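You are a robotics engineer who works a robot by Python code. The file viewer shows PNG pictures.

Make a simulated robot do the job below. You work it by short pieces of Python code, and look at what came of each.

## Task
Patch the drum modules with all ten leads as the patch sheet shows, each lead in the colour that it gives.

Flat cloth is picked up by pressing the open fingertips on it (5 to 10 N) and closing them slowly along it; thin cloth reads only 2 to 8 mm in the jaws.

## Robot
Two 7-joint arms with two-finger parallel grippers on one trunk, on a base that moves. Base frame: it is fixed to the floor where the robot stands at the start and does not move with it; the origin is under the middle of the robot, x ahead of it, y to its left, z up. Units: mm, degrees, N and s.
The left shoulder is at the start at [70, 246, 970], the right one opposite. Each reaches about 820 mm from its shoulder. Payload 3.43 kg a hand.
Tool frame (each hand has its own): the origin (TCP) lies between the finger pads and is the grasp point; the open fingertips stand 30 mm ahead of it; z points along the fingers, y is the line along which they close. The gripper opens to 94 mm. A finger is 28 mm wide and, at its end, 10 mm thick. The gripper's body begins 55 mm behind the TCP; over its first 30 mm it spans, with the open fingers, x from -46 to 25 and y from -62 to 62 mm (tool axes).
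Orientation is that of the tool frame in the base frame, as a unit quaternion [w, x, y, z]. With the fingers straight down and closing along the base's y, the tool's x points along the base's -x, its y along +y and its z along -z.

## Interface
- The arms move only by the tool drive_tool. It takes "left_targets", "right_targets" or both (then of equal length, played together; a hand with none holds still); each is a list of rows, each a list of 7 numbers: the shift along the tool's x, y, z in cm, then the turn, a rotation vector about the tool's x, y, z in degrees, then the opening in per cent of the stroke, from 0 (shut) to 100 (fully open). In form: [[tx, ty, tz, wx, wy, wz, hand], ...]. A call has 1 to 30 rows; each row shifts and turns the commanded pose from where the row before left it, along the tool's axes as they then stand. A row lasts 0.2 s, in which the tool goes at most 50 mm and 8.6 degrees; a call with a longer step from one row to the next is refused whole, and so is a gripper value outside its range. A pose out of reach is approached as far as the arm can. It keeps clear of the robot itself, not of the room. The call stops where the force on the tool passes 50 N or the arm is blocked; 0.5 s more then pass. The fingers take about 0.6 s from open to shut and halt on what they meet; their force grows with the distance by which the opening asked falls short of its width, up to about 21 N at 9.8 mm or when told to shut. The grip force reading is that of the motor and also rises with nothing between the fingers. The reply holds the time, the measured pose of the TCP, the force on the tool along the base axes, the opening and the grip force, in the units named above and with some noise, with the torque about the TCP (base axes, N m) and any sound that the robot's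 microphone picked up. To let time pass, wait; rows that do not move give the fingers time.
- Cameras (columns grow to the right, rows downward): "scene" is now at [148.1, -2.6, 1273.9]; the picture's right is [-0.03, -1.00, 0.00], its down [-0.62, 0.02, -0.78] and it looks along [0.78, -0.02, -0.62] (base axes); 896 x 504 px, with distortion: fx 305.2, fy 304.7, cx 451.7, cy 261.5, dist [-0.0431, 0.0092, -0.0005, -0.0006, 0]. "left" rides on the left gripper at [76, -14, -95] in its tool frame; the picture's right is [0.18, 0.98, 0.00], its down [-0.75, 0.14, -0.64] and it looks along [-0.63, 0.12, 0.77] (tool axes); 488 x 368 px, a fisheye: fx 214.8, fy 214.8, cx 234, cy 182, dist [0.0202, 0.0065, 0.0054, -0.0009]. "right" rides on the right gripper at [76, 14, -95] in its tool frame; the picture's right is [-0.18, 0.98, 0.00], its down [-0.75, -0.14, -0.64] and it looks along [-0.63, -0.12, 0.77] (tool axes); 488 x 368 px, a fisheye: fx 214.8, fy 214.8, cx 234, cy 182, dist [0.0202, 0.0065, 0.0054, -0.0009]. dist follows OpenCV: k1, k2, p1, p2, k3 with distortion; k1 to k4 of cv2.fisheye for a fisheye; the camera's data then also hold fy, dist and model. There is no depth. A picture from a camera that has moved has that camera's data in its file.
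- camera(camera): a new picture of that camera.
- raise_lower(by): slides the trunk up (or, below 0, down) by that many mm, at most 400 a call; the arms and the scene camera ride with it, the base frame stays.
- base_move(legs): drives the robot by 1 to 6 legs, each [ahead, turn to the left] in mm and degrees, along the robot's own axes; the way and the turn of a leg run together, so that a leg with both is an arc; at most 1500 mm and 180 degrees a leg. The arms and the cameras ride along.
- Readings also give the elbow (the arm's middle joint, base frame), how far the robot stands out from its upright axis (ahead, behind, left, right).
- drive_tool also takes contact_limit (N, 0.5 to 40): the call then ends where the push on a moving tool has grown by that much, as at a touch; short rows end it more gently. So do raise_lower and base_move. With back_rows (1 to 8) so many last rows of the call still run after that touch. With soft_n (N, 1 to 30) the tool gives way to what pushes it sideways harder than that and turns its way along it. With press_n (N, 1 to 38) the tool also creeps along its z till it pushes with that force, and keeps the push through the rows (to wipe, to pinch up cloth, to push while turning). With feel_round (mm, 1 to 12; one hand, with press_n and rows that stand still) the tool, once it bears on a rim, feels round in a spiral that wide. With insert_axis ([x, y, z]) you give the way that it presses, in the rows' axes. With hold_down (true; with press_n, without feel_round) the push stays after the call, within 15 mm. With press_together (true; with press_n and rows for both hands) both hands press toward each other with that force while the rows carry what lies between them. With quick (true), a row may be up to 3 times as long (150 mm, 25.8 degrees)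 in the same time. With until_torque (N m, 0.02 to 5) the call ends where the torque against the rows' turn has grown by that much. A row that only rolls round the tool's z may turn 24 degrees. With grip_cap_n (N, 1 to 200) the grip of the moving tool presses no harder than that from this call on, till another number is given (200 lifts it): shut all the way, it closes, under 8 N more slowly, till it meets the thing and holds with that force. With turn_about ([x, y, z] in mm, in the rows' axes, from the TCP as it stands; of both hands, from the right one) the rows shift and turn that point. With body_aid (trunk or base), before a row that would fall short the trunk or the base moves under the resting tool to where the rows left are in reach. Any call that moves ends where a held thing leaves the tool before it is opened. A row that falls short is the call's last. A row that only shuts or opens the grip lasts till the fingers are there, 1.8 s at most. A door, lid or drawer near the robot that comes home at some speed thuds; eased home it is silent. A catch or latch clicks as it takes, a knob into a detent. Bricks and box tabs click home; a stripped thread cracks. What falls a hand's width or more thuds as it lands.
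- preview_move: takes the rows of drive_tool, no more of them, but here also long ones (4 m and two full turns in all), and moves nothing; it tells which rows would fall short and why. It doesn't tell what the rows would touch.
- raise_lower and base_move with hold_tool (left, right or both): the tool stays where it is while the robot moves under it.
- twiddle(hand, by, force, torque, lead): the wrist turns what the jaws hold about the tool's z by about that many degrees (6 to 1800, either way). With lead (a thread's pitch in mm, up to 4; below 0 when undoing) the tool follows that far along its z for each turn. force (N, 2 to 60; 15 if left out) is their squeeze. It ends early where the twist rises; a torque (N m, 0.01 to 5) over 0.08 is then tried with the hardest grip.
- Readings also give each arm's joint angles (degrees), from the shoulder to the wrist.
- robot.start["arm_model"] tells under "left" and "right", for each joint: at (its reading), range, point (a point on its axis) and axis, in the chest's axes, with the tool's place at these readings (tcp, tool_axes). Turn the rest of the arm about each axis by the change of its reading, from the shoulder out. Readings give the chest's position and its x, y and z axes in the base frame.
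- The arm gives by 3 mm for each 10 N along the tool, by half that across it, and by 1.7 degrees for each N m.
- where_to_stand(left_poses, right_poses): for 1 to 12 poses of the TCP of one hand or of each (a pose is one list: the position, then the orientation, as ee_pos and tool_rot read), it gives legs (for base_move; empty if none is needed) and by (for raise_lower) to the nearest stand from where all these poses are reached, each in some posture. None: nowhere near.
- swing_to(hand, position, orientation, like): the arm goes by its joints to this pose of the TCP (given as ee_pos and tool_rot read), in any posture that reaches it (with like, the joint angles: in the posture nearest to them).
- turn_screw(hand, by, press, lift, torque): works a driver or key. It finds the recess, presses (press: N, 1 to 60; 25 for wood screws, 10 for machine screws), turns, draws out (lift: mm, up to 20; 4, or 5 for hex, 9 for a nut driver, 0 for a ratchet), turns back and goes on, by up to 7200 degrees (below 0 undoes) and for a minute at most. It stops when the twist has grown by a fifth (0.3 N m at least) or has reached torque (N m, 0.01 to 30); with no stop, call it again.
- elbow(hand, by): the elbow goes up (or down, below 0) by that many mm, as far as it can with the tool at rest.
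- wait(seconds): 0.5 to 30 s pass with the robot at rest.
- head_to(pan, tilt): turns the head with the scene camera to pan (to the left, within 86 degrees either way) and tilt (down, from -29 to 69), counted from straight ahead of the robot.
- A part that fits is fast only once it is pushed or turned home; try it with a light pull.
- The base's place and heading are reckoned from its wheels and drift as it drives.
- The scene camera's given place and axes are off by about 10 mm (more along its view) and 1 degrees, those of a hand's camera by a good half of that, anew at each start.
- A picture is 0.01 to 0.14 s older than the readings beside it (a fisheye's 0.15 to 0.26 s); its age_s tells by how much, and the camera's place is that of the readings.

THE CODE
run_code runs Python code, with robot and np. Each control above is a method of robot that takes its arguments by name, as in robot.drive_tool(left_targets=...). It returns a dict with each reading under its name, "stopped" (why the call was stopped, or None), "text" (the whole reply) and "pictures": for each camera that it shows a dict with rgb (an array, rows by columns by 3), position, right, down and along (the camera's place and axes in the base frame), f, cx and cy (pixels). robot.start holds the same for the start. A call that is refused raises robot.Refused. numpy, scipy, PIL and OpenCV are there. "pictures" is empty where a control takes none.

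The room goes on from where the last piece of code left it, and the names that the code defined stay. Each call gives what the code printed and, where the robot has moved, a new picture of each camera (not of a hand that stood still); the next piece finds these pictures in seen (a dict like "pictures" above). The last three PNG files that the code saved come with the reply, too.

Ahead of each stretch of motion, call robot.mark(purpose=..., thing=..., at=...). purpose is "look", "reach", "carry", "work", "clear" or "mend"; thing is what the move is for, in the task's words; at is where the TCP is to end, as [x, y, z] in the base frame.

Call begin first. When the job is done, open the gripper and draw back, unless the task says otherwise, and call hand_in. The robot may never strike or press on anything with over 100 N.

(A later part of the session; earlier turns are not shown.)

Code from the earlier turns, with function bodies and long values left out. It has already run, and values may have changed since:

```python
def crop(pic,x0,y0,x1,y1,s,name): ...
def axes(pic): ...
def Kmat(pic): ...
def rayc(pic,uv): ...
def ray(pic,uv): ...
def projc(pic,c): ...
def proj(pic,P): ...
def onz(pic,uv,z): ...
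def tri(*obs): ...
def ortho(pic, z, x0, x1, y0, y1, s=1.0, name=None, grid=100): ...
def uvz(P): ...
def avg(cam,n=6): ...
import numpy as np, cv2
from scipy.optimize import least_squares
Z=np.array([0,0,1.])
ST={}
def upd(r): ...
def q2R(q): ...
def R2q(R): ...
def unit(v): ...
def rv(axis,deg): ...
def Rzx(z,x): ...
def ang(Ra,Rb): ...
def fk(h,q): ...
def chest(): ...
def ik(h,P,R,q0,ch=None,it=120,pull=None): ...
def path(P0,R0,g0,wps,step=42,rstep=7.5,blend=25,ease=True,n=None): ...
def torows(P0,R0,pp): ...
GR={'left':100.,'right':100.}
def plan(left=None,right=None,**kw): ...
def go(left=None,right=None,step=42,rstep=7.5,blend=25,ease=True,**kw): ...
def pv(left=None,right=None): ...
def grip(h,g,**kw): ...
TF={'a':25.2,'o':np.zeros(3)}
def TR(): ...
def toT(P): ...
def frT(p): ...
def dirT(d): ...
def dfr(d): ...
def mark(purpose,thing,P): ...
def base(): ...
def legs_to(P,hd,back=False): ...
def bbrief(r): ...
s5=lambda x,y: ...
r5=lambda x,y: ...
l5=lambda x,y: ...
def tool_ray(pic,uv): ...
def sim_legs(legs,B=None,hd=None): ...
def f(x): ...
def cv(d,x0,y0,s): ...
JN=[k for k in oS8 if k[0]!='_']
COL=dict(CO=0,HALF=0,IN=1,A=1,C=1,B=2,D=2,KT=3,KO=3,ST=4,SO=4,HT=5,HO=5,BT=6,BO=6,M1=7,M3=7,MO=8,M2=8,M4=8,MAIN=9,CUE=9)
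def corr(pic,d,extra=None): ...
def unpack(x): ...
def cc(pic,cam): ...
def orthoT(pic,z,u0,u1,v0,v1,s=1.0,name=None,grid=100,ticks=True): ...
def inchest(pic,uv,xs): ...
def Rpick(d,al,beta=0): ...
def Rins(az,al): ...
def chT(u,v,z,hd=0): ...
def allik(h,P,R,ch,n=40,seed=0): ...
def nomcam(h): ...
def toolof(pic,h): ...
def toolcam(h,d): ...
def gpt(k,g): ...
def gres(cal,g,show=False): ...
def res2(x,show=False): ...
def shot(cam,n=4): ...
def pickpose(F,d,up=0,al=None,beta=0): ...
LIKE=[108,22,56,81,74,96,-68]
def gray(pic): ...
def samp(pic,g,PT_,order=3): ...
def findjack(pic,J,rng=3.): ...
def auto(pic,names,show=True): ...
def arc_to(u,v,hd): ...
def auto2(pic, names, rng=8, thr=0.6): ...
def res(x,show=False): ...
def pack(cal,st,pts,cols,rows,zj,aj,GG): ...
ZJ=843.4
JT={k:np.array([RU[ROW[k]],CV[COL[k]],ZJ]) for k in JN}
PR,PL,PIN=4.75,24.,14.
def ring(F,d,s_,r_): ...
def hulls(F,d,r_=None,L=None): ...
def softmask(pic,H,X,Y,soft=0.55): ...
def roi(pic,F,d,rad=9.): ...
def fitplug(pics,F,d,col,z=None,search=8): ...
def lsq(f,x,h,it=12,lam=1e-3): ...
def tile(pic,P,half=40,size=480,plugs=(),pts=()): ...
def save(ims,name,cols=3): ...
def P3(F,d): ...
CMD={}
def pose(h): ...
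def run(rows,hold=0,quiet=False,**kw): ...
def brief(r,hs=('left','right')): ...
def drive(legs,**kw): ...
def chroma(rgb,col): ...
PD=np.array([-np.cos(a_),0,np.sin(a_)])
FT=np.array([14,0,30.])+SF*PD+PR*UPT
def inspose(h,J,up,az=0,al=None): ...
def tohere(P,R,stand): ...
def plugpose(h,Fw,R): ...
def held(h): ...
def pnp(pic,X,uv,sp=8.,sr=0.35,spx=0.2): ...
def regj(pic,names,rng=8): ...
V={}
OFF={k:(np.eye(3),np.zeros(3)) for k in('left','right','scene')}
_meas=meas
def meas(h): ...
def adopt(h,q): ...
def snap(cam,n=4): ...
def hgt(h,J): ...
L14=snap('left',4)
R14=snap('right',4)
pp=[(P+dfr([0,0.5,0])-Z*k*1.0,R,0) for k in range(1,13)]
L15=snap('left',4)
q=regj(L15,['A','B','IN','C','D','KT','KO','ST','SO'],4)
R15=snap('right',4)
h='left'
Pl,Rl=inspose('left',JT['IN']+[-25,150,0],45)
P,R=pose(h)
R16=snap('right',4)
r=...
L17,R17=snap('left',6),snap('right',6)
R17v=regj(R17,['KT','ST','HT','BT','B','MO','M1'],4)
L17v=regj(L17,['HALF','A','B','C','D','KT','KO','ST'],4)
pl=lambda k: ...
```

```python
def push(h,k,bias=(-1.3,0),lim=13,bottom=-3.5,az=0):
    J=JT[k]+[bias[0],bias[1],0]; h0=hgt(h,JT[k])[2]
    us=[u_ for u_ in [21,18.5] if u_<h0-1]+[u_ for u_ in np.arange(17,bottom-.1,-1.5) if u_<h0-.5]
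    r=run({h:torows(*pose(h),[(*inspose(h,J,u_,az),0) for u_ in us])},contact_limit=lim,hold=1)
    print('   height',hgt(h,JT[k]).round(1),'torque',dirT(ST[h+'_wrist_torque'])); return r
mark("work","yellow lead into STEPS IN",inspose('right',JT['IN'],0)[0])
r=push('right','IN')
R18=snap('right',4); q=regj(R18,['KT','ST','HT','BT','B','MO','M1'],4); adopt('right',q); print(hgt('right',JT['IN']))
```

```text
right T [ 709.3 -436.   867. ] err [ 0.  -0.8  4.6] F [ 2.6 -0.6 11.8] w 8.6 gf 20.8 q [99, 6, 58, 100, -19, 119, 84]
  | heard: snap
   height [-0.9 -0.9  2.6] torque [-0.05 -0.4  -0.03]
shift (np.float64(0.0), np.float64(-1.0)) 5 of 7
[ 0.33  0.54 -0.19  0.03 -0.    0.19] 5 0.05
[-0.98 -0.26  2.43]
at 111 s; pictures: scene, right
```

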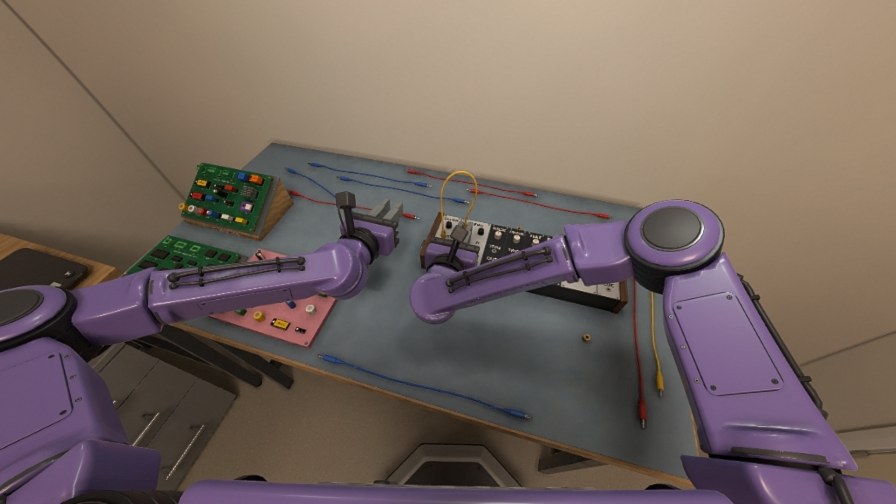

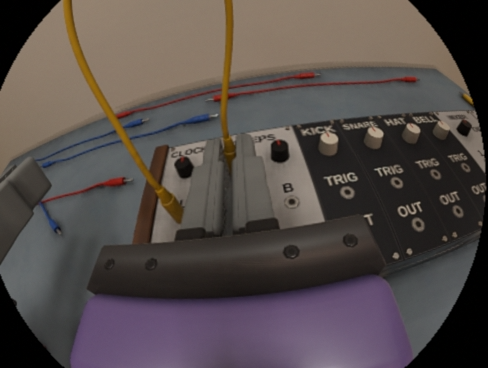

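```python
def release(h,wps,other=None,g=19,step=40,back=34,hold=0):
    """unload, open, draw straight back, then on through wps; the other hand goes its way meanwhile"""
    P,R=pose(h); P1=P+1.5*Z; f=unit([R[0,2],R[1,2],0])
    w=[(P1-back*unit(f-0.15*Z),R,g)]+list(wps); pp=path(P1,R,g,w,step=step,blend=10); o='left' if h=='right' else 'right'
    if other:
        Po,Ro=pose(o); po=path(Po,Ro,GR[o],other,step=step,blend=15,n=len(pp)+2)
        if len(po)>len(pp)+2: pp=path(P1,R,g,w,step=step,blend=10,n=len(po)-2)
    rows={h:torows(P,R,[(P1,R,0),(P1,R,g)]+pp)}
    if other:
        po=path(Po,Ro,GR[o],other,step=step,blend=15,n=len(pp)); rows[o]=torows(Po,Ro,[(Po,Ro,GR[o])]*2+po)
    for k in rows: rows[k][1][:6]=[0]*6
    return run(rows,hold=hold)
def trueB():
    B,hd=base(); Ro,t=OFF['scene']; return Ro@B+t,hd+np.degrees(np.arctan2(Ro[1,0],Ro[0,0]))
def stand_after(legs):
    B,hd=trueB(); B2,hd2,_=sim_legs(legs,B,hd); B2[2]=0; return B2,hd2
def tohere(P,R,stand):
    B,hd=trueB(); B[2]=0; M=rv(Z,hd-stand[1]); return B+M@(P-stand[0]),M@R
def chk(h,P,R,stand,like=None,z=None):
    like=LIKE if like is None else like
    q,e,pts_=ik(h,P,R,like,(stand[0]+Z*(ST['chest position'][2] if z is None else z),rv(Z,stand[1])),pull=like); print('  ',h,q.round(0),'err %.1f'%e,'elbow',toT(pts_[3]).round(0),'wrist',toT(pts_[5]).round(0))
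OFF['scene']=OFF['right']
PLG={'left':(np.array([873.,-857]),np.array([1.,0])),'right':(np.array([514.5,-844]),np.array([-1.,0]))}
legs=[[0,-67]]; sta=stand_after(legs); print(toT(sta[0]),sta[1]-TF['a'])
W={}
for h in PLG:
    P,R=pickpose(*PLG[h],0); chk(h,P,R,sta); Ph,Rh=tohere(*pickpose(*PLG[h],150),sta); print(toT(Ph))
    B=trueB()[0]; d=(Ph-B)*[1,1,0]; Ph=Ph-d+d*min(1,455/np.linalg.norm(d)); W[h]=[(Ph,Rh,30)]; print(toT(Ph),dirT(Rh[:,0])); chk(h,Ph,Rh,stand_after([]))
```

```text
[ 158.48 -571.81    0.  ] -52.22646794552922
   left [ 105.   39.   56.   62.   76.   84. -132.] err 0.0 elbow [ 670. -563. 1095.] wrist [ 812. -857. 1018.]
[691.77 -45.35 981.86]
[ 482.28 -252.15  981.86] [-0.38 -0.9  -0.21]
   left [ 145.   57.   55.  128.   74.  108. -101.] err 0.0 elbow [ 217.  -65. 1186.] wrist [ 467. -288. 1168.]
   right [102. -17.  68.  59.  84. 105. -15.] err 0.0 elbow [ 257. -920. 1092.] wrist [ 576. -844. 1018.]
[ 556.56 -330.61  981.86]
[ 547.62 -336.03  981.86] [ 0.38  0.9  -0.21]
   right [118. -15.  74.  57.  87. 121. -26.] err 0.0 elbow [ 497. -629. 1170.] wrist [ 563. -300. 1168.]
at 111 s; pictures: none, as the robot has not moved
```

```python
def inchest(x,y,z):
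    B,hd=trueB(); Q=B+rv(Z,hd)@np.array([x,y,0.]); Q[2]=z; return Q
Rl,Rr=W['left'][0][1],W['right'][0][1]
Pl,Pr=inchest(400,245,990),inchest(420,-30,990)
chk('left',Pl,Rl,stand_after([])); chk('right',Pr,Rr,stand_after([]))
mark("clear","yellow lead",Pr)
P,R=pose('right')
r=release('right',[(P+dfr([-75,0,25]),R,19),(Pr,Rr,26)],other=[(Pl,Rl,26)])
S19=snap('scene')
crop(S19,360,130,660,330,4,'a.png')
```

```text
left [ 148.   59.   52.  127.   73.  110. -105.] err 0.0 elbow [ 205.  -60. 1182.] wrist [ 467. -269. 1176.]
   right [124.  17.  73.  95.  88. 115. -20.] err 0.0 elbow [ 536. -788. 1203.] wrist [ 588. -457. 1176.]
right T [ 573.  -493.3  989.5] err [ 2.   0.9 -1.2] F [-0.4  0.8  0. ] w 24.5 gf 0.0 q [113, 20, 85, 95, 72, 128, -23]
left T [ 489.2 -235.7  985.2] err [ 6.4 -2.8 -4.8] F [ 0.4 -0.4 -0.6] w 24.2 gf 0.0 q [154, 55, 44, 126, 81, 101, -101]
at 116 s; pictures: scene, right, left, a.png
```

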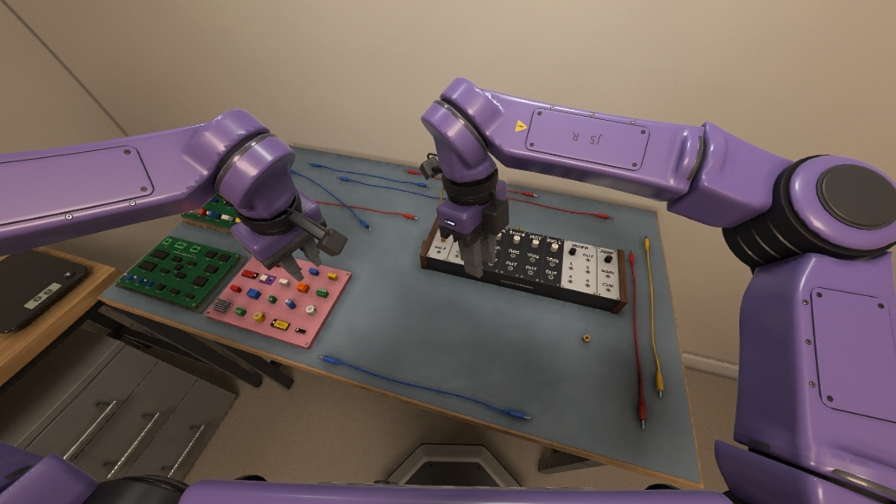

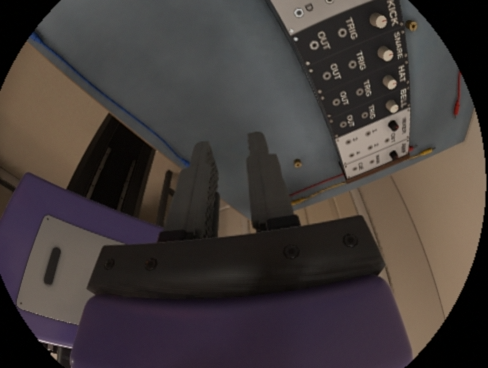

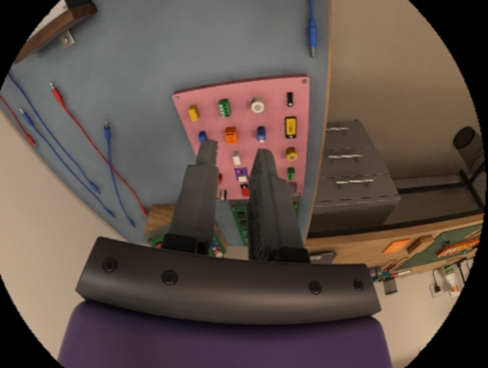

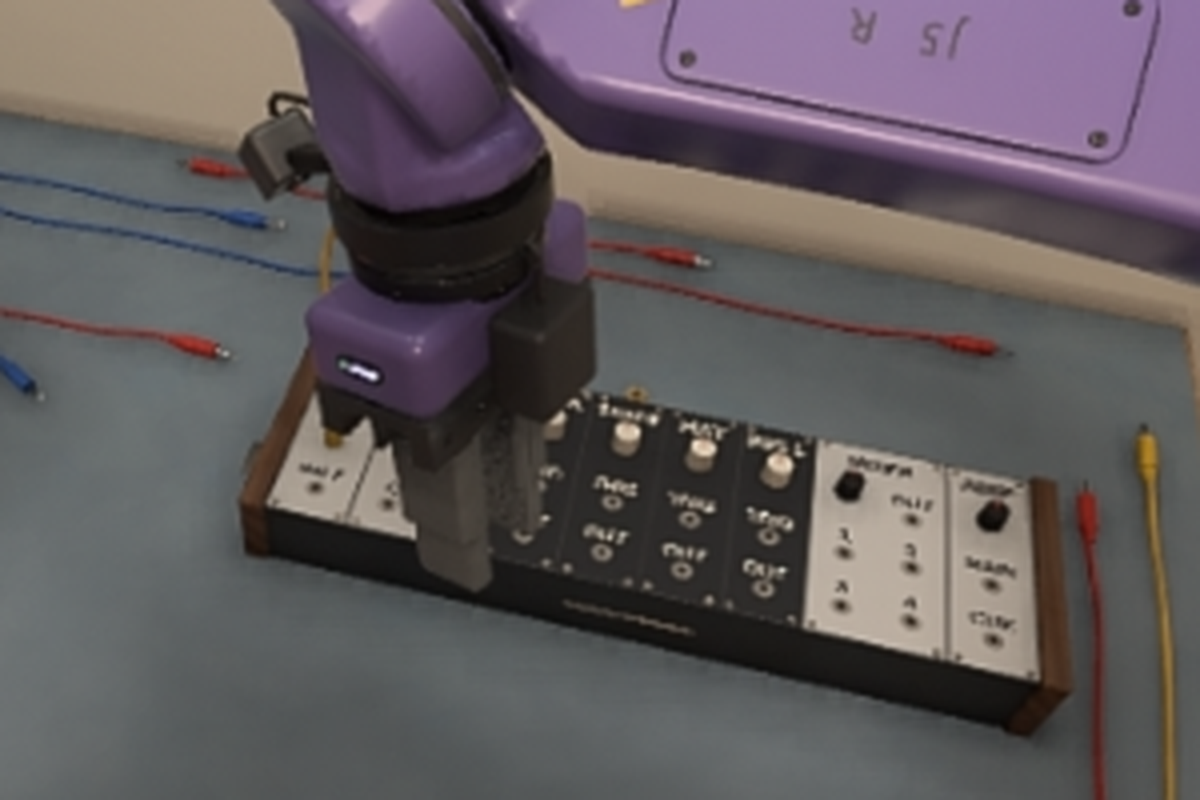

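```python
def locate_scene(names=None,rng=14):
    S=snap('scene',4); names=names or [k for k in JN if k not in USED]
    o=auto2(S,names,rng,0.62); X=frT(np.array([JT[k] for k in o])); uv=np.array(list(o.values())); c=X.mean(0)
    def mk(d):
        q=dict(S); Rr=rv(Z,d[2]+1e-12); q['position']=c+Rr@(S['position']-c)+np.array([d[0],d[1],0]); q['right'],q['down'],q['along']=axes(S)@Rr.T; return q
    o_=least_squares(lambda d:np.r_[(proj(mk(d),X)-uv).ravel()/.2,d[2]/1.],np.zeros(3),loss='cauchy',f_scale=2); d=o_.x
    Rd=rv(Z,d[2]+1e-12); td=c-Rd@c+np.array([d[0],d[1],0]); Ro,t=OFF['scene']
    for k in OFF: OFF[k]=(Rd@Ro,Rd@t+td)
    CMD.clear(); e=np.linalg.norm(proj(mk(d),X)-uv,axis=1); print('scene fix',dirT([d[0],d[1],0])[:2],round(d[2],2),'inliers',(e<.6).sum(),'of',len(e)); return mk(d)
USED={'CO','IN'}
mark("reach","second yellow lead",pickpose(*PLG['left'])[0])
r=drive(legs); upd(robot.wait(seconds=0.5))
S=locate_scene(); ims=[]
for h in PLG:
    F2,d2,info=fitplug(S,*PLG[h],'y',search=12); print(h,F2,info); PLG[h]=(F2,d2); ims.append(tile(S,P3(F2,d2)[0],30,400,[P3(F2,d2)]))
save(ims,'a.png')
W={h:[(*pickpose(*PLG[h],75),26)] for h in PLG}
pv(**W);
```

```text
base T [ 163.8 -568.3    0. ] hd -51.9 chest z 1050.9 out [521.0, 272.0, 547.0, 380.0]
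left T [ 596.9 -740.7  986.2] err [] F [-0.2 -0.6  1. ] w 24.2 gf 0.0 q [154, 54, 44, 126, 82, 101, -101]
right T [ 394.  -920.1  989.6] err [] F [0.3 0.7 0.6] w 24.5 gf 0.1 q [113, 20, 85, 95, 72, 128, -23]
shift (np.float64(-5.0), np.float64(-1.0)) 19 of 20
scene fix [4.52 0.6 ] -0.46 inliers 19 of 19
left [ 865.13 -877.29] {'r': np.float64(2.63), 'rms': 0.382, 'yaw': np.float64(-5.6)}
right [ 515.98 -842.3 ] {'r': np.float64(5.0), 'rms': 0.096, 'yaw': np.float64(178.3)}
every row is in reach
at 120 s; pictures: scene, right, left, a.png
```

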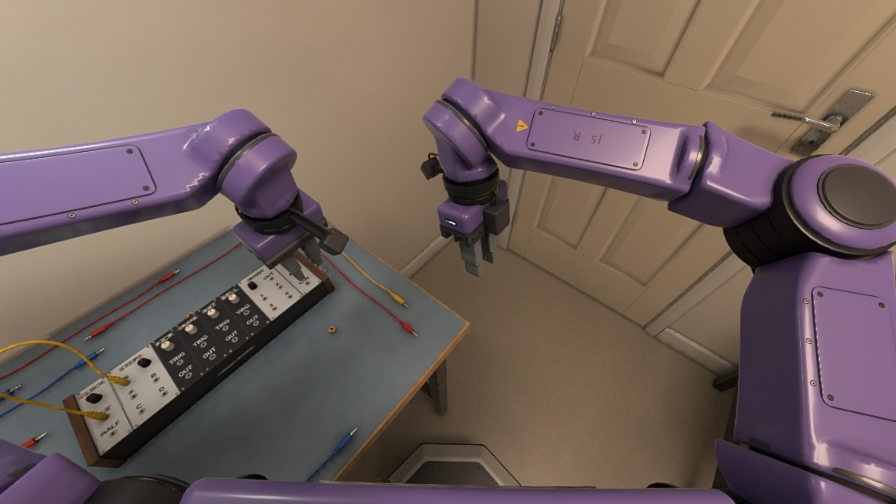

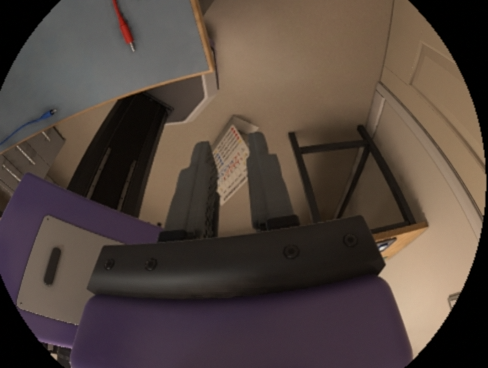

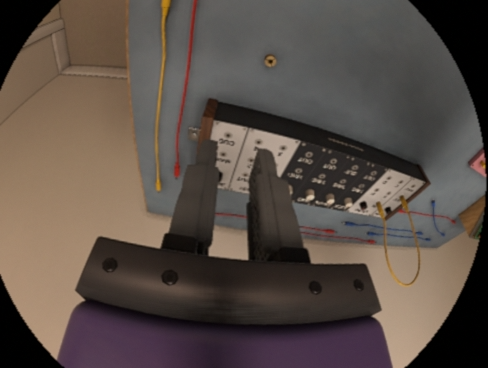

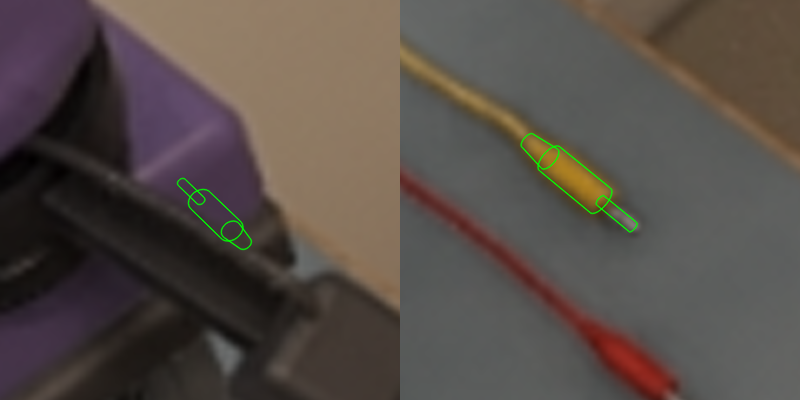

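```python
F2,d2,info=fitplug(V['S10'],(873,-857),(1,0),'y',search=12); print(F2,info); PLG['left']=(F2,d2)
def hover(col,up=70,via=None,g=26,**kw):
    W={h:(via[h] if via and h in via else [])+[(*pickpose(*PLG[h],up),g)] for h in PLG}
    r=go(**W,hold=2,**kw); ims=[]
    for h in PLG:
        pic=snap(h); F2,d2,info=fitplug(pic,*PLG[h],col,search=7); print(h,F2,'moved',(F2-PLG[h][0]).round(1),info); PLG[h]=(F2,d2); ims.append(tile(pic,P3(F2,d2)[0],50,450,[P3(F2,d2)]))
    save(ims,'a.png')
hover('y')
```

```text
[ 875.04 -852.84] {'r': np.float64(4.96), 'rms': 0.108, 'yaw': np.float64(-2.5)}
left T [ 852.8 -851.5  901. ] err [-1.9  1.2 -2.2] F [ 0.5 -0.1  0. ] w 24.2 gf 0.1 q [118, 35, 44, 63, 88, 85, -137]
right T [ 537.3 -842.8  901.4] err [-0.4  0.2 -1.1] F [ 0.4  0.6 -0.8] w 24.5 gf 0.1 q [102, -13, 81, 60, 70, 120, -20]
left [ 882.03 -854.03] moved [ 7.  -1.2] {'r': np.float64(5.06), 'rms': 0.104, 'yaw': np.float64(-2.2)}
right [ 517.77 -839.96] moved [1.8 2.3] {'r': np.float64(4.89), 'rms': 0.071, 'yaw': np.float64(177.3)}
at 123 s; pictures: scene, right, left, a.png
```

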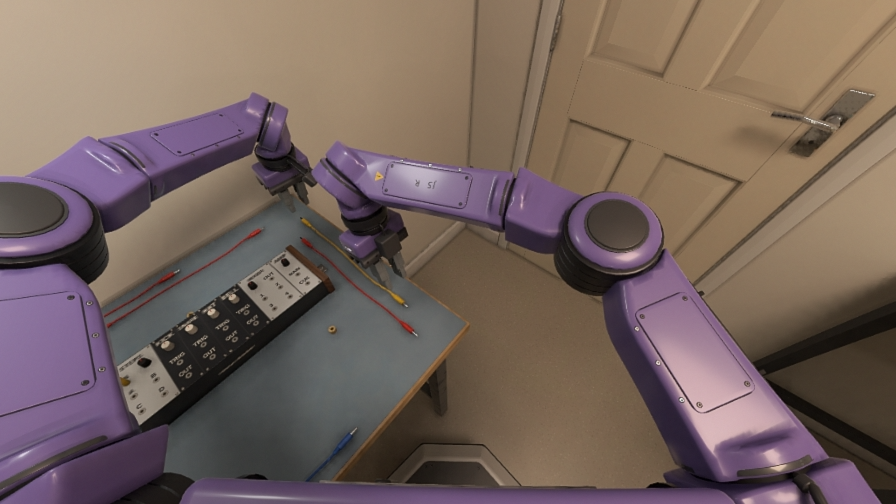

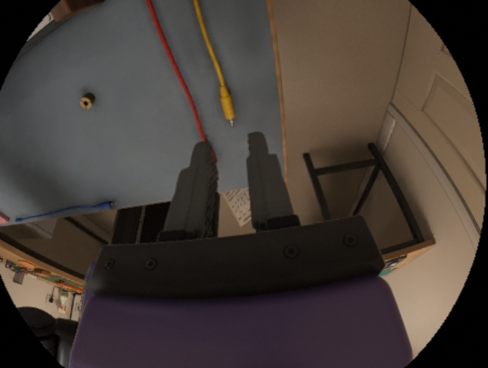

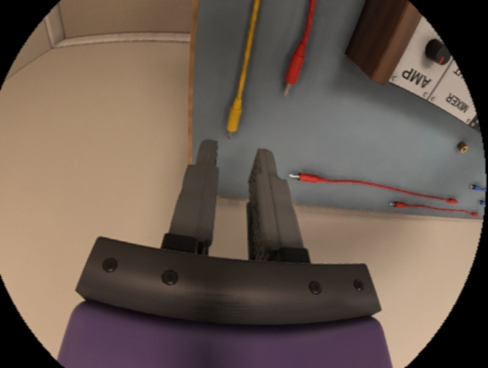

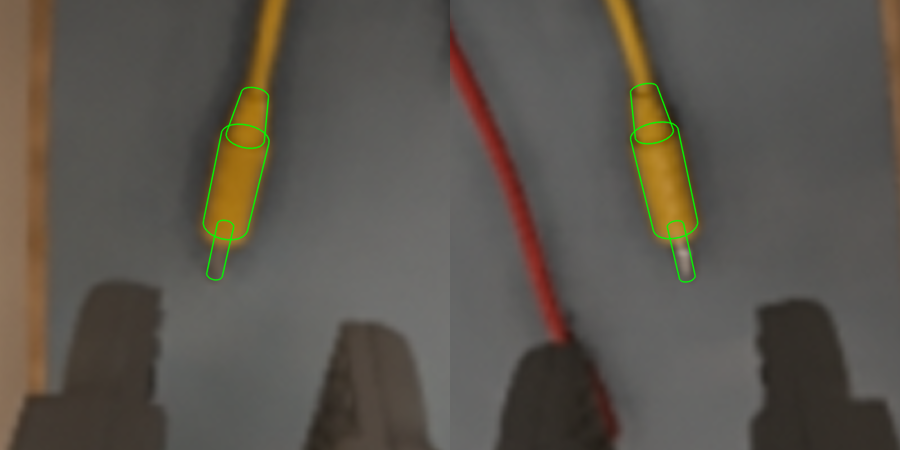

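```python
def planar(k):
    Ro,t=OFF[k]; c=frT([700,-570,843]); a_=np.degrees(np.arctan2(Ro[1,0],Ro[0,0])); Rz=rv(Z,a_+1e-12); c2=Ro@c+t; c2[2]=c[2]; return Rz,c2-Rz@c
def zbias(h): return meas(h)[0][2]-_meas(h)[0][2]
def descend(col,g=22,hs=None):
    hs=hs or list(PLG); zb={h:zbias(h) for h in hs}
    W={h:[(*pickpose(*PLG[h],5+zb[h]),g)] for h in hs}; go(**W,step=30,quiet=True)
    rows={h:torows(*pose(h),[(*pickpose(*PLG[h],u_+zb[h]),g) for u_ in(3,1.5,0.3,-0.8)]) for h in hs}
    r=run(rows,hold=2,contact_limit=9)
    for h in hs:
        for it in range(3):
            if ST[h+'_force'][2]>1.6: break
            P,R=pose(h); run({h:torows(P,R,[(P-1.2*Z,R,g)])},hold=2)
    ims=[]
    for h in hs:
        pic=snap(h); P,R=pose(h); zt=(P+R@np.array([14,0,30.]))[2]; F2,d2,info=fitplug(pic,*PLG[h],col,z=zt+PR,search=0); X=(frT([*F2,zt+PR])-P)@R
        print(h,'corner z %.1f'%(zt-zb[h]),'plug in tool',X.round(1),info); ims.append(tile(pic,P+R@FT,45,450,[(P+R@FT,R@PD)]))
    save(ims,'a.png')
print([zbias(h) for h in PLG])
descend('y')
```

```text
[np.float64(0.457637292557024), np.float64(-0.594545479852286)]
left T [ 860.7 -853.   831.9] err [0.4 0.4 1. ] F [ 0.  -0.1  3.3] w 21.5 gf 0.0 q [109, 35, 45, 60, 88, 78, -134]
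right T [ 539.3 -841.1  830.8] err [ 0.1 -0.3  0.8] F [ 0.4  0.1 -0.7] w 20.3 gf 0.0 q [94, -14, 78, 59, 67, 113, -15]
right T [ 539.2 -841.2  830.2] err [-0.2 -0.3  1.7] F [-0.  -1.   5.1] w 20.4 gf 0.0 q [94, -14, 78, 59, 67, 113, -15]
left corner z 799.2 plug in tool [-9.2  0.8 30.1] {'r': np.float64(4.71), 'rms': 0.105, 'yaw': np.float64(-1.7)}
right corner z 798.6 plug in tool [-13.8   0.7  31. ] {'r': np.float64(4.53), 'rms': 0.133, 'yaw': np.float64(177.6)}
at 126 s; pictures: scene, right, left, a.png
```

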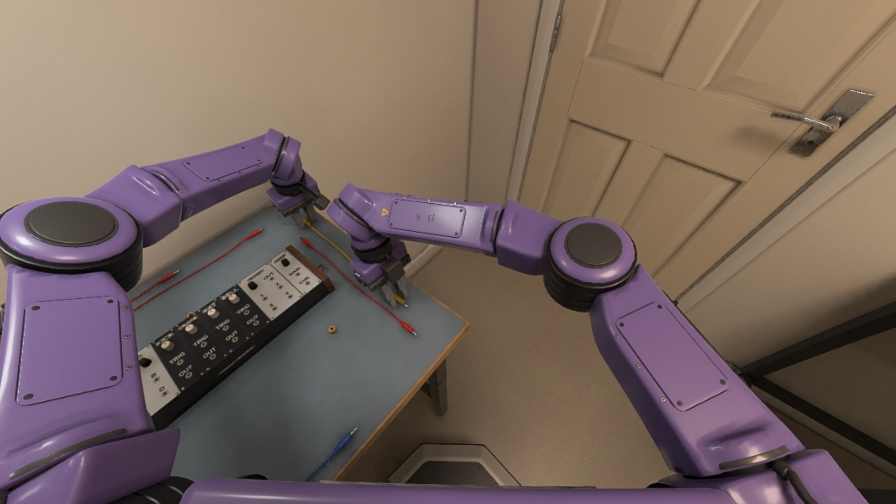

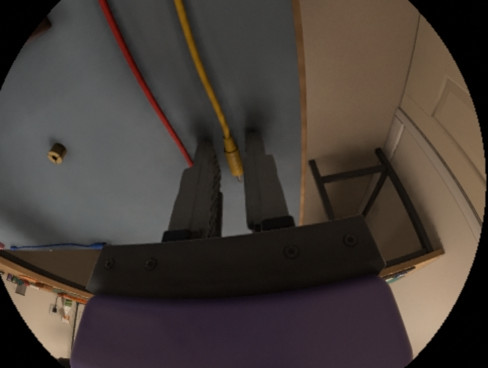

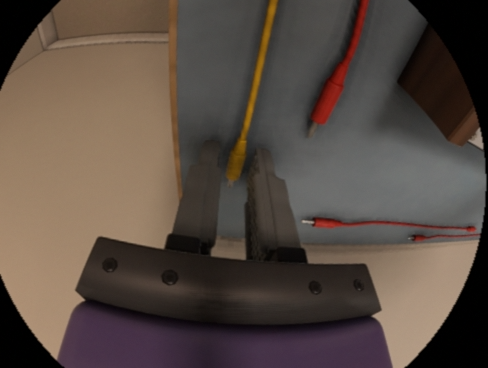

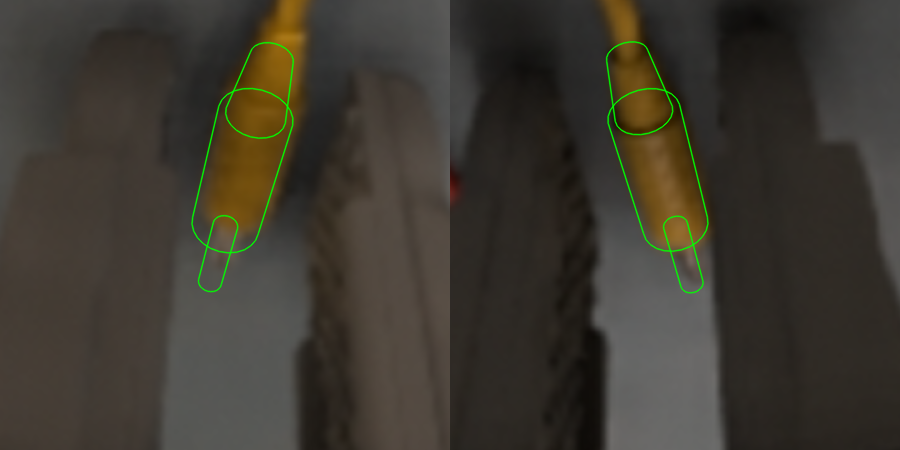

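```python
def settle(): return upd(robot.wait(seconds=0.5))
def nudge(h,ds,g=22):
    P,R=pose(h); d=unit((R@PD)*[1,1,0]); run({h:torows(P,R,[(P+2.5*Z+ds*.3*d,R,g),(P+2.5*Z+ds*d,R,g),(P+ds*d-0.8*Z,R,g)])},hold=2)
nudge('left',-4.5); settle()
def checkplug(col,hs=('left','right')):
    ims=[]
    for h in hs:
        pic=snap(h); P,R=pose(h); zt=(P+R@np.array([14,0,30.]))[2]; F2,d2,info=fitplug(pic,toT(P+R@FT)[:2],PLG[h][1],col,z=zt+PR,search=0); X=(frT([*F2,zt+PR])-P)@R
        print(h,'Fz',ST[h+'_force'][2],'plug in tool',X.round(1),info); ims.append(tile(pic,P+R@FT,45,450,[(P+R@FT,R@PD)]))
    return ims
ims=checkplug('y')
r=run({h:[[0,0,0,0,0,0,0]] for h in PLG})
save(ims,'a.png')
```

```text
left T [ 856.3 -853.3  831.8] err [ 0.2 -1.2  1.7] F [ 0.8 -0.6  2.2] w 21.7 gf 0.2 q [110, 35, 45, 62, 88, 78, -133]
left Fz 2.0 plug in tool [-14.8   1.7  31.3] {'r': np.float64(4.73), 'rms': 0.132, 'yaw': np.float64(-1.7)}
right Fz 4.7 plug in tool [-13.7   0.7  31. ] {'r': np.float64(4.52), 'rms': 0.131, 'yaw': np.float64(177.5)}
left T [ 856.2 -853.5  832.3] err [-0.1 -0.4  1.2] F [-0.5  0.8  3. ] w 9.4 gf 21.2 q [110, 35, 45, 62, 88, 78, -133]
right T [ 539.3 -841.4  830.7] err [ 0.2 -0.6  1.1] F [ 0.1 -1.   4.6] w 8.8 gf 21.2 q [94, -14, 78, 59, 67, 113, -15]
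at 128 s; pictures: scene, right, left, a.png
```

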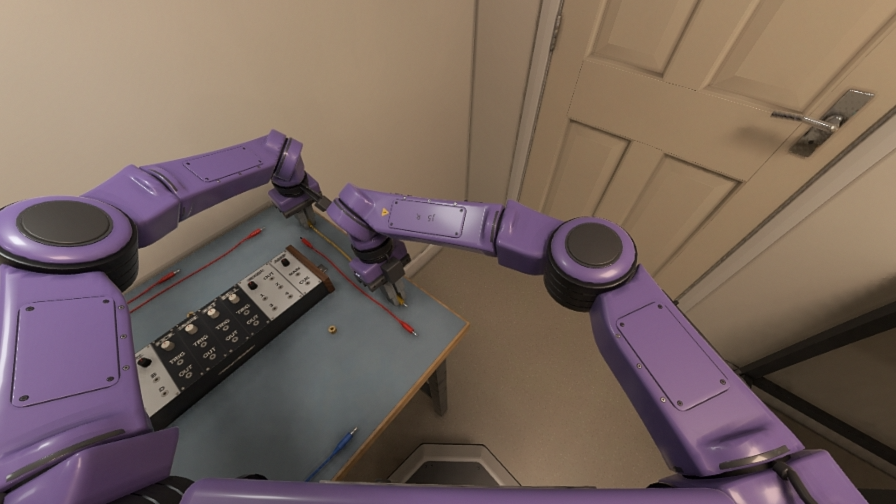

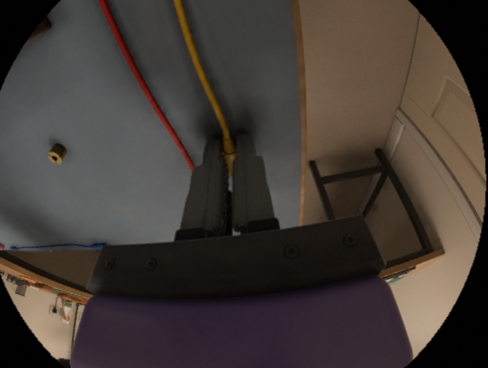

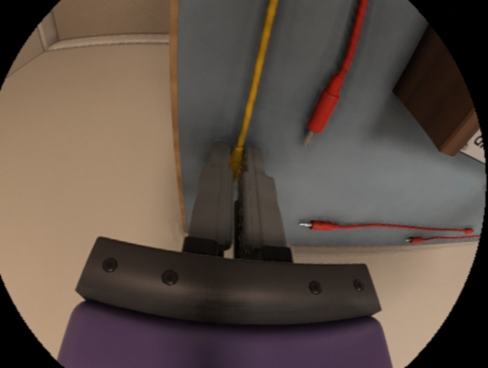

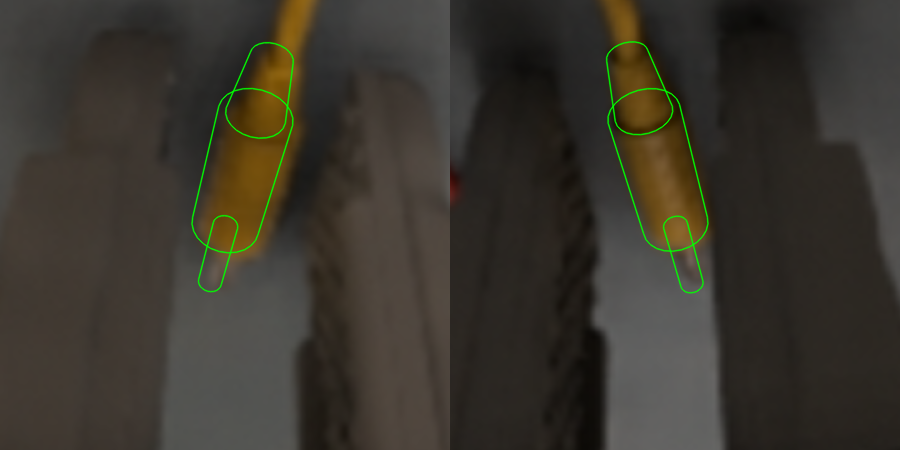

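```python
def spheres(h):
    sg=1 if h=='right' else -1
    S_=[(0,y,15,16) for y in(-6,6)]+[(0,y,-12,18) for y in(-8,8)]+[(0,y,-38,19) for y in(-8,8)]+[(0,y,-65,27) for y in(-28,0,28)]+[(0,y,-95,29) for y in(-28,0,28)]+[(-30,0,-90,24),(0,0,-130,42),(0,0,-160,45),(0,0,-190,55),(85,15*sg,-106,25),(58,10*sg,-130,14)]
    return np.array(S_,float)
def paths(W,**kw):
    pl={h:path(*pose(h),GR[h],w,**kw) for h,w in W.items()}; n=max(len(v) for v in pl.values())
    return {h:path(*pose(h),GR[h],w,n=n,**kw) for h,w in W.items()}
def loop_pts(a_,b_,n=25):
    A,B=JT[a_]+[0,0,33],JT[b_]+[0,0,33]; d=np.linalg.norm(A-B); e=unit(B-A); Hh=np.interp(d,[30,50,100,140,175,210],[133,133,127,118,105,88]); bul=np.interp(d,[30,50,100,140,175],[14,9,1,0,0])
    t=np.linspace(0,np.pi,n); return np.array([(A+B)/2-e*np.cos(x)*(d/2+bul*np.sin(x)*2)+Z*Hh*np.sin(x)**0.9 for x in t[1:-1]]+[A,B,A-15*Z,B-15*Z])
DONE=[('CO','IN')]
def clearance(W,skip=0,**kw):
    pl=paths(W,**kw); n=len(next(iter(pl.values()))); out={}
    for h in('left','right'):
        if h not in pl: pl[h]=[(*pose(h),0)]*n
    C_={h:[(spheres(h)[:,:3]@R.T+P,spheres(h)[:,3]) for P,R,g in pl[h]] for h in pl}
    hh=[(np.linalg.norm(a_[0][:,None]-b_[0][None],axis=2)-a_[1][:,None]-b_[1][None]).min() for a_,b_ in zip(C_['left'],C_['right'])]
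    sep=[np.linalg.norm((a_[0]+a_[1]@(FT-33*PD))-(b_[0]+b_[1]@(FT-33*PD))) for a_,b_ in zip(pl['left'],pl['right'])]
    LP=frT(np.vstack([loop_pts(*d) for d in DONE])); print('rows',n,'hand-hand %.0f (row %d)'%(min(hh),np.argmin(hh)),'cable span max %.0f'%max(sep),end='; ')
    for h in W:
        lc=[(np.linalg.norm(a_[0][:,None]-LP[None],axis=2)-a_[1][:,None]).min() for a_ in C_[h]][skip:]; wl=min((1000-toT(a_[0])[:,0]-a_[1]).min() for a_ in C_[h])
        print(h,'loops %.0f (row %d) wall %.0f'%(min(lc),np.argmin(lc)+skip,wl),end='; ')
    print()
legs=[[0,32]]; sta=stand_after(legs)
W={}
for h,J in(('left',JT['MO']+[-25,0,0]),('right',JT['MO']+[-35,-150,0])):
    P,R=pose(h); Pe,Re=tohere(*inspose(h,J,75),sta); d=unit((R@PD)*[1,1,0])
    W[h]=[(P+70*Z-10*d,R,0),(Pe,Re,0)]; print(toT(Pe)); chk(h,*inspose(h,J,0),sta,[105,24,53,118,-20,99,93])
clearance(W); pv(**W);
```

```text
[ 535.15 -956.66  939.94]
   left [105.   6.  52. 108. -14. 127.  89.] err 0.0 elbow [ 587. -452. 1110.] wrist [ 500. -702.  904.]
[  447.18 -1078.56   939.94]
   right [104.  41.  48. 118. -32.  64. 105.] err 0.0 elbow [  307. -1064.  1090.] wrist [ 490. -852.  904.]
rows 24 hand-hand 29 (row 3) cable span max 289; left loops 310 (row 10) wall 113; right loops 385 (row 0) wall 326; 
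every row is in reach
at 128 s; pictures: scene
```

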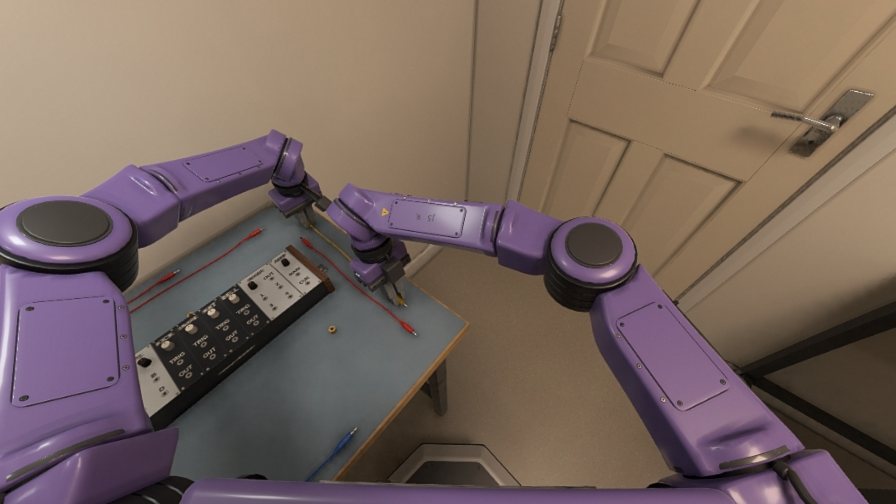

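```python
mark("carry","second yellow lead into MIXER OUT",inspose('left',JT['MO'],0)[0])
r=go(**W)
for k in OFF: OFF[k]=planar('scene')
r=drive(legs); settle()
L20,R20=snap('left',4),snap('right',4)
def free(): return [k for k in JN if k not in USED]
```

```text
left T [ 535.4 -956.4  940.5] err [0.7 0.8 1.3] F [-0.2  0.2 -1. ] w 9.4 gf 21.0 q [108, 14, 62, 113, -17, 131, 75]
right T [  447.3 -1077.5   939.1] err [ 0.4  2.7 -2.2] F [ 1.   1.  -0.1] w 8.8 gf 21.3 q [72, 52, 95, 122, -15, 59, 67]
base T [ 163.3 -568.3    0. ] hd -20.3 chest z 1055.8 out [613.0, 272.0, 356.0, 523.0]
left T [ 687.1 -699.2  942. ] err [] F [-0.4  1.   0.9] w 9.4 gf 20.6 q [108, 14, 62, 113, -17, 131, 75]
right T [ 676.1 -848.8  938.9] err [] F [-0.6 -0.9  0.2] w 8.8 gf 20.9 q [73, 53, 95, 122, -15, 59, 67]
at 136 s; pictures: scene, right, left
```

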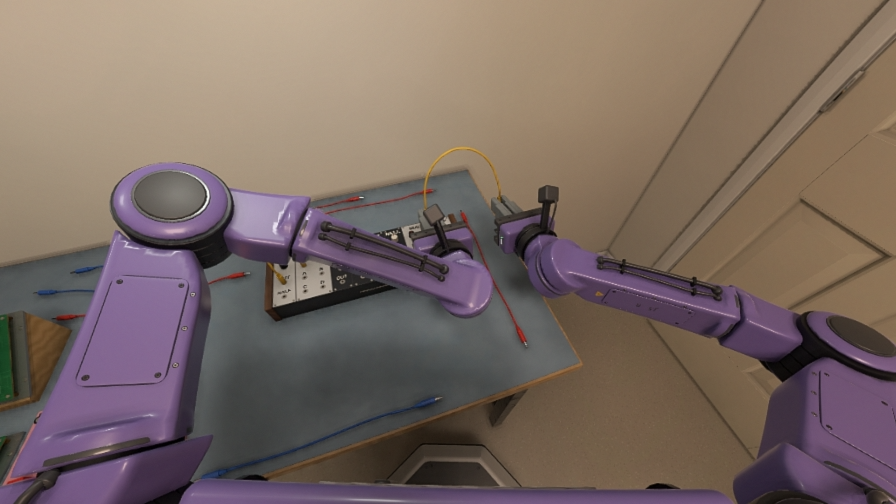

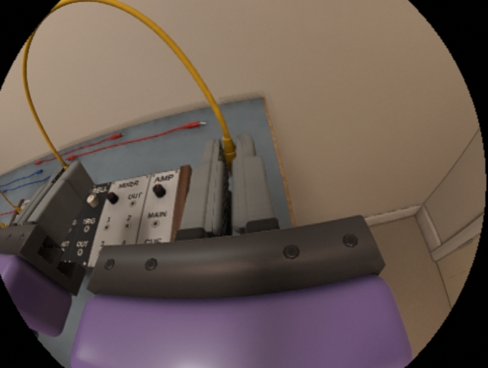

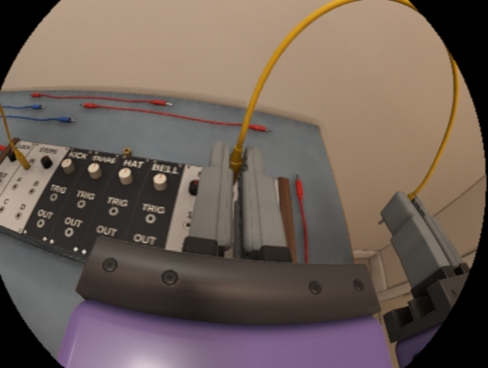

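```python
V['R14']=regj(R14,['A','B','IN','KT','HT','BT','M1','M2','MO','M3','M4','MAIN','CUE'],3); V['R17']=R17v
V['L14']=regj(L14,['A','B','IN','C','D','KT','KO','ST','SO'],4)
V['L20']=regj(L20,['A','B','C','D','KT','KO','ST','SO','HT','BT'],10); V['R20']=regj(R20,['BT','BO','M1','M2','MO','MAIN'],10)
RES=0.4
def opatch(pic,c,hu,hv,z,g=None):
    g=gray(pic) if g is None else g
    us=c[0]-np.arange(-hu,hu+1)*RES; vs=c[1]-np.arange(-hv,hv+1)*RES; X,Y=np.meshgrid(us,vs,indexing='ij')
    uv=proj(pic,frT(np.c_[X.ravel(),Y.ravel(),np.full(X.size,z)])).reshape(X.shape+(2,)).astype(np.float32)
    return cv2.remap(g,uv[...,0],uv[...,1],cv2.INTER_CUBIC)
def match(pic,T,c,z,rng,g=None):
    m=int(rng/RES)+1; hu,hv=T.shape[0]//2,T.shape[1]//2; I=opatch(pic,c,hu+m,hv+m,z,g)
    if I.std()<1: return None
    C_=cv2.matchTemplate(I,T,cv2.TM_CCOEFF_NORMED); i,j=np.unravel_index(C_.argmax(),C_.shape)
    if i in(0,2*m) or j in(0,2*m): return None
    di=.5*(C_[i-1,j]-C_[i+1,j])/(C_[i-1,j]-2*C_[i,j]+C_[i+1,j]-1e-9); dj=.5*(C_[i,j-1]-C_[i,j+1])/(C_[i,j-1]-2*C_[i,j]+C_[i,j+1]-1e-9)
    return np.array([-(i+di-m)*RES,-(j+dj-m)*RES]),float(C_[i,j])
for z in(ZJ-1,ZJ-2,ZJ-3):
    out=[]
    for k,hv,a_,bs in(('KT',33,'L9',('L14','R17','L20')),('KO',33,'L9',('L14','L20')),('B',13,'L9',('L14','R14')),('MAIN',35,'R9',('R14','R20'))):
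        c=JT[k][:2]+[11.3,0]; T=opatch(V[a_],c,14,hv,z)
        for b_ in bs: m_=match(V[b_],T,c,z,3); out.append((k,b_,None if m_ is None else (m_[0].round(1).tolist(),round(m_[1],2))))
    print(z,out)
```

```text
shift (np.float64(1.0), np.float64(-3.0)) 13 of 13
[-0.26  1.45 -1.84 -0.01  0.03  0.1 ] 12 0.05
shift (np.float64(3.0), np.float64(-2.0)) 9 of 9
[-0.52 -1.41 -4.13  0.    0.16 -0.09] 8 0.07
shift (np.float64(7.0), np.float64(0.0)) 10 of 10
[-6.46  1.15 -1.57 -0.04 -0.06  0.66] 10 0.07
shift (np.float64(6.0), np.float64(1.0)) 6 of 6
[-4.75  0.92 -1.31 -0.17 -0.05  0.52] 6 0.03
842.4 [('KT', 'L14', ([0.9, -0.7], 0.87)), ('KT', 'R17', ([0.6, -0.5], 0.96)), ('KT', 'L20', ([0.5, 0.6], 0.88)), ('KO', 'L14', ([0.7, -0.7], 0.91)), ('KO', 'L20', ([0.4, 0.6], 0.91)), ('B', 'L14', ([0.5, -0.9], 0.97)), ('B', 'R14', ([0.5, 0.0], 0.97)), ('MAIN', 'R14', ([0.5, -0.6], 0.86)), ('MAIN', 'R20', ([0.3, 0.6], 0.76))]
841.4 [('KT', 'L14', ([1.9, -2.1], 0.87)), ('KT', 'R17', ([1.4, -1.2], 0.97)), ('KT', 'L20', ([1.2, 1.2], 0.89)), ('KO', 'L14', ([1.6, -2.0], 0.91)), ('KO', 'L20', ([1.2, 1.2], 0.92)), ('B', 'L14', ([1.6, -2.1], 0.97)), ('B', 'R14', ([1.4, -0.0], 0.97)), ('MAIN', 'R14', ([1.3, -1.6], 0.87)), ('MAIN', 'R20', ([0.9, 1.5], 0.77))]
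840.4 [('KT', 'L14', None), ('KT', 'R17', ([2.1, -2.0], 0.97)), ('KT', 'L20', ([1.9, 1.7], 0.88)), ('KO', 'L14', None), ('KO', 'L20', ([1.9, 1.7], 0.91)), ('B', 'L14', None), ('B', 'R14', ([2.3, -0.1], 0.97)), ('MAIN', 'R14', ([2.0, -2.5], 0.87)), ('MAIN', 'R20', ([1.6, 2.5], 0.77))]
at 136 s; pictures: none, as the robot has not moved
```

```python
ZP=843.0; TPL={}
def addT(name,c,hu,hv,src,srcc=None):
    TPL[name]=(np.array(c,float),opatch(V[src],np.array(c if srcc is None else srcc,float),hu,hv,ZP))
lab=lambda k:JT[k][:2]+[11.5,0]
for k,hv,src in(('CO',28,'L9'),('HALF',34,'L8'),('IN',18,'L9'),('A',14,'L9'),('B',14,'L9'),('C',14,'L9'),('D',14,'L9'),('M2',14,'R9'),('M4',14,'R9'),('MAIN',35,'R9'),('CUE',30,'R9'),('M1',14,'R14'),('M3',14,'R14'),('MO',28,'R14')): addT('l'+k,lab(k),15,hv,src)
for k in('KT','ST','HT','BT'): addT('l'+k,lab(k),15,36,'L9',lab('KT'))
for k in('KO','SO','HO','BO'): addT('l'+k,lab(k),15,32,'L9',lab('KO'))
addT('STEPS',[771.5,-452.2],15,50,'L9'); addT('CLOCK',[772.5,-395.3],13,45,'L9'); addT('AMP',[772.5,-742.4],14,38,'R9'); addT('MIXER',[771.5,-685.5],14,48,'R14')
def features(pic,rng):
    g=gray(pic); X=[];uv=[];nm=[]
    def vis(c):
        q=proj(pic,frT(c))[0]; d=unit(frT(c)-pic['position'])
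        return 8<q[0]<pic['rgb'].shape[1]-8 and 8<q[1]<pic['rgb'].shape[0]-8 and d@pic['along']>0.42 and d[2]<-0.3
    for k,(c,T) in TPL.items():
        if not vis([*c,ZP]): continue
        m_=match(pic,T,c,ZP,rng,g)
        if m_ and m_[1]>(0.74 if T.shape[1]>40 else 0.85): X.append([*c,ZP]); uv.append(proj(pic,frT([*(c+m_[0]),ZP]))[0]); nm.append(k)
    if rng<=3.5:
        for k in JN:
            if k in USED or not vis(JT[k]): continue
            Xj,q,sc=findjack(pic,JT[k],1.5)
            if sc>(0.7 if 3<=COL[k]<=6 else 0.85) and np.linalg.norm(Xj-JT[k])<3: X.append(JT[k]); uv.append(q); nm.append(k)
    return np.array(X),np.array(uv),nm
def reg(pic,rng=9,**kw):
    X,uv,nm=features(pic,rng)
    if len(X)<2: print('too few',nm); return None
    off=toT(onz(pic,uv,ZP))[:,:2]-X[:,:2]; D_=np.linalg.norm(off[:,None]-off[None],axis=2); ok=D_[(D_<2.8).sum(1).argmax()]<2.8
    q=pnp(pic,X[ok],uv[ok],**kw)
    X,uv,nm=features(q,2.5); q=pnp(pic,X,uv,**kw); e=np.linalg.norm(proj(q,frT(X))-uv,axis=1)
    print('  reg',pic.get('cam'),q['d'],'n',q['n'],'rms %.2f'%q['rms'],' '.join(k for k,x in zip(nm,e) if x<.8),'| out',[k for k,x in zip(nm,e) if x>=.8]); return q
def fix(h,rng=9):
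    q=reg(snap(h,4),rng)
    if q is not None and q['n']>=3: adopt(h,q)
    else: print('NO FIX',h)
    return q
fix('left'); fix('right')
mark("carry","second yellow lead into MIXER OUT",inspose('left',JT['MO'],0)[0])
W=dict(left=[(*inspose('left',JT['MO']+[-1.5,0,0],24),0)],right=[(*inspose('right',JT['MO']+[-25,-140,0],45),0)])
clearance(W); r=go(**W,step=25); settle()
qL=fix('left',4); qR=fix('right',4); print(hgt('left',JT['MO']))
save([tile(qR,frT(JT['MO']+[0,0,10]),25,500,[held('left')],[frT(JT['MO'])]),tile(qR,frT(JT['MO']+[0,0,10]),25,500),tile(qL,held('right')[0],25,500,[held('right')])],'a.png')
```

```text
reg left [-6.2   1.46 -1.88  0.07  0.    0.71] n 23 rms 0.11 lA lB lD lKT lST lHT lBT lKO lSO lHO lBO STEPS CLOCK A B D KT KO ST SO HT BT M1 | out []
  reg right [-4.55  1.27 -1.65 -0.2   0.04  0.58] n 13 rms 0.12 lMAIN lM1 lMO lBT lBO AMP MIXER BT BO M1 MO M2 MAIN | out []
rows 3 hand-hand 29 (row 2) cable span max 147; left loops 228 (row 2) wall 260; right loops 367 (row 2) wall 284; 
left T [ 709.  -702.6  888.6] err [-0.5 -0.1 -0.9] F [ 0.3 -0.5  0. ] w 9.4 gf 21.0 q [101, 13, 59, 106, -20, 124, 80]
right T [ 685.8 -842.3  910.3] err [0.3 0.5 0.8] F [-0.4 -0.1  0. ] w 8.8 gf 21.6 q [70, 49, 94, 118, -20, 58, 70]
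  reg left [-0.48  1.28  0.07  0.1   0.02 -0.04] n 15 rms 0.12 lM1 lKT lST lHT lBT lSO lHO STEPS KT ST SO HT HO BT M1 | out []
  reg right [0.17 1.16 0.97 0.23 0.09 0.11] n 9 rms 0.12 lA lB lKT STEPS AMP A MO M2 MAIN | out []
[-2.26  1.23 23.47]
at 138 s; pictures: scene, right, left, a.png
```

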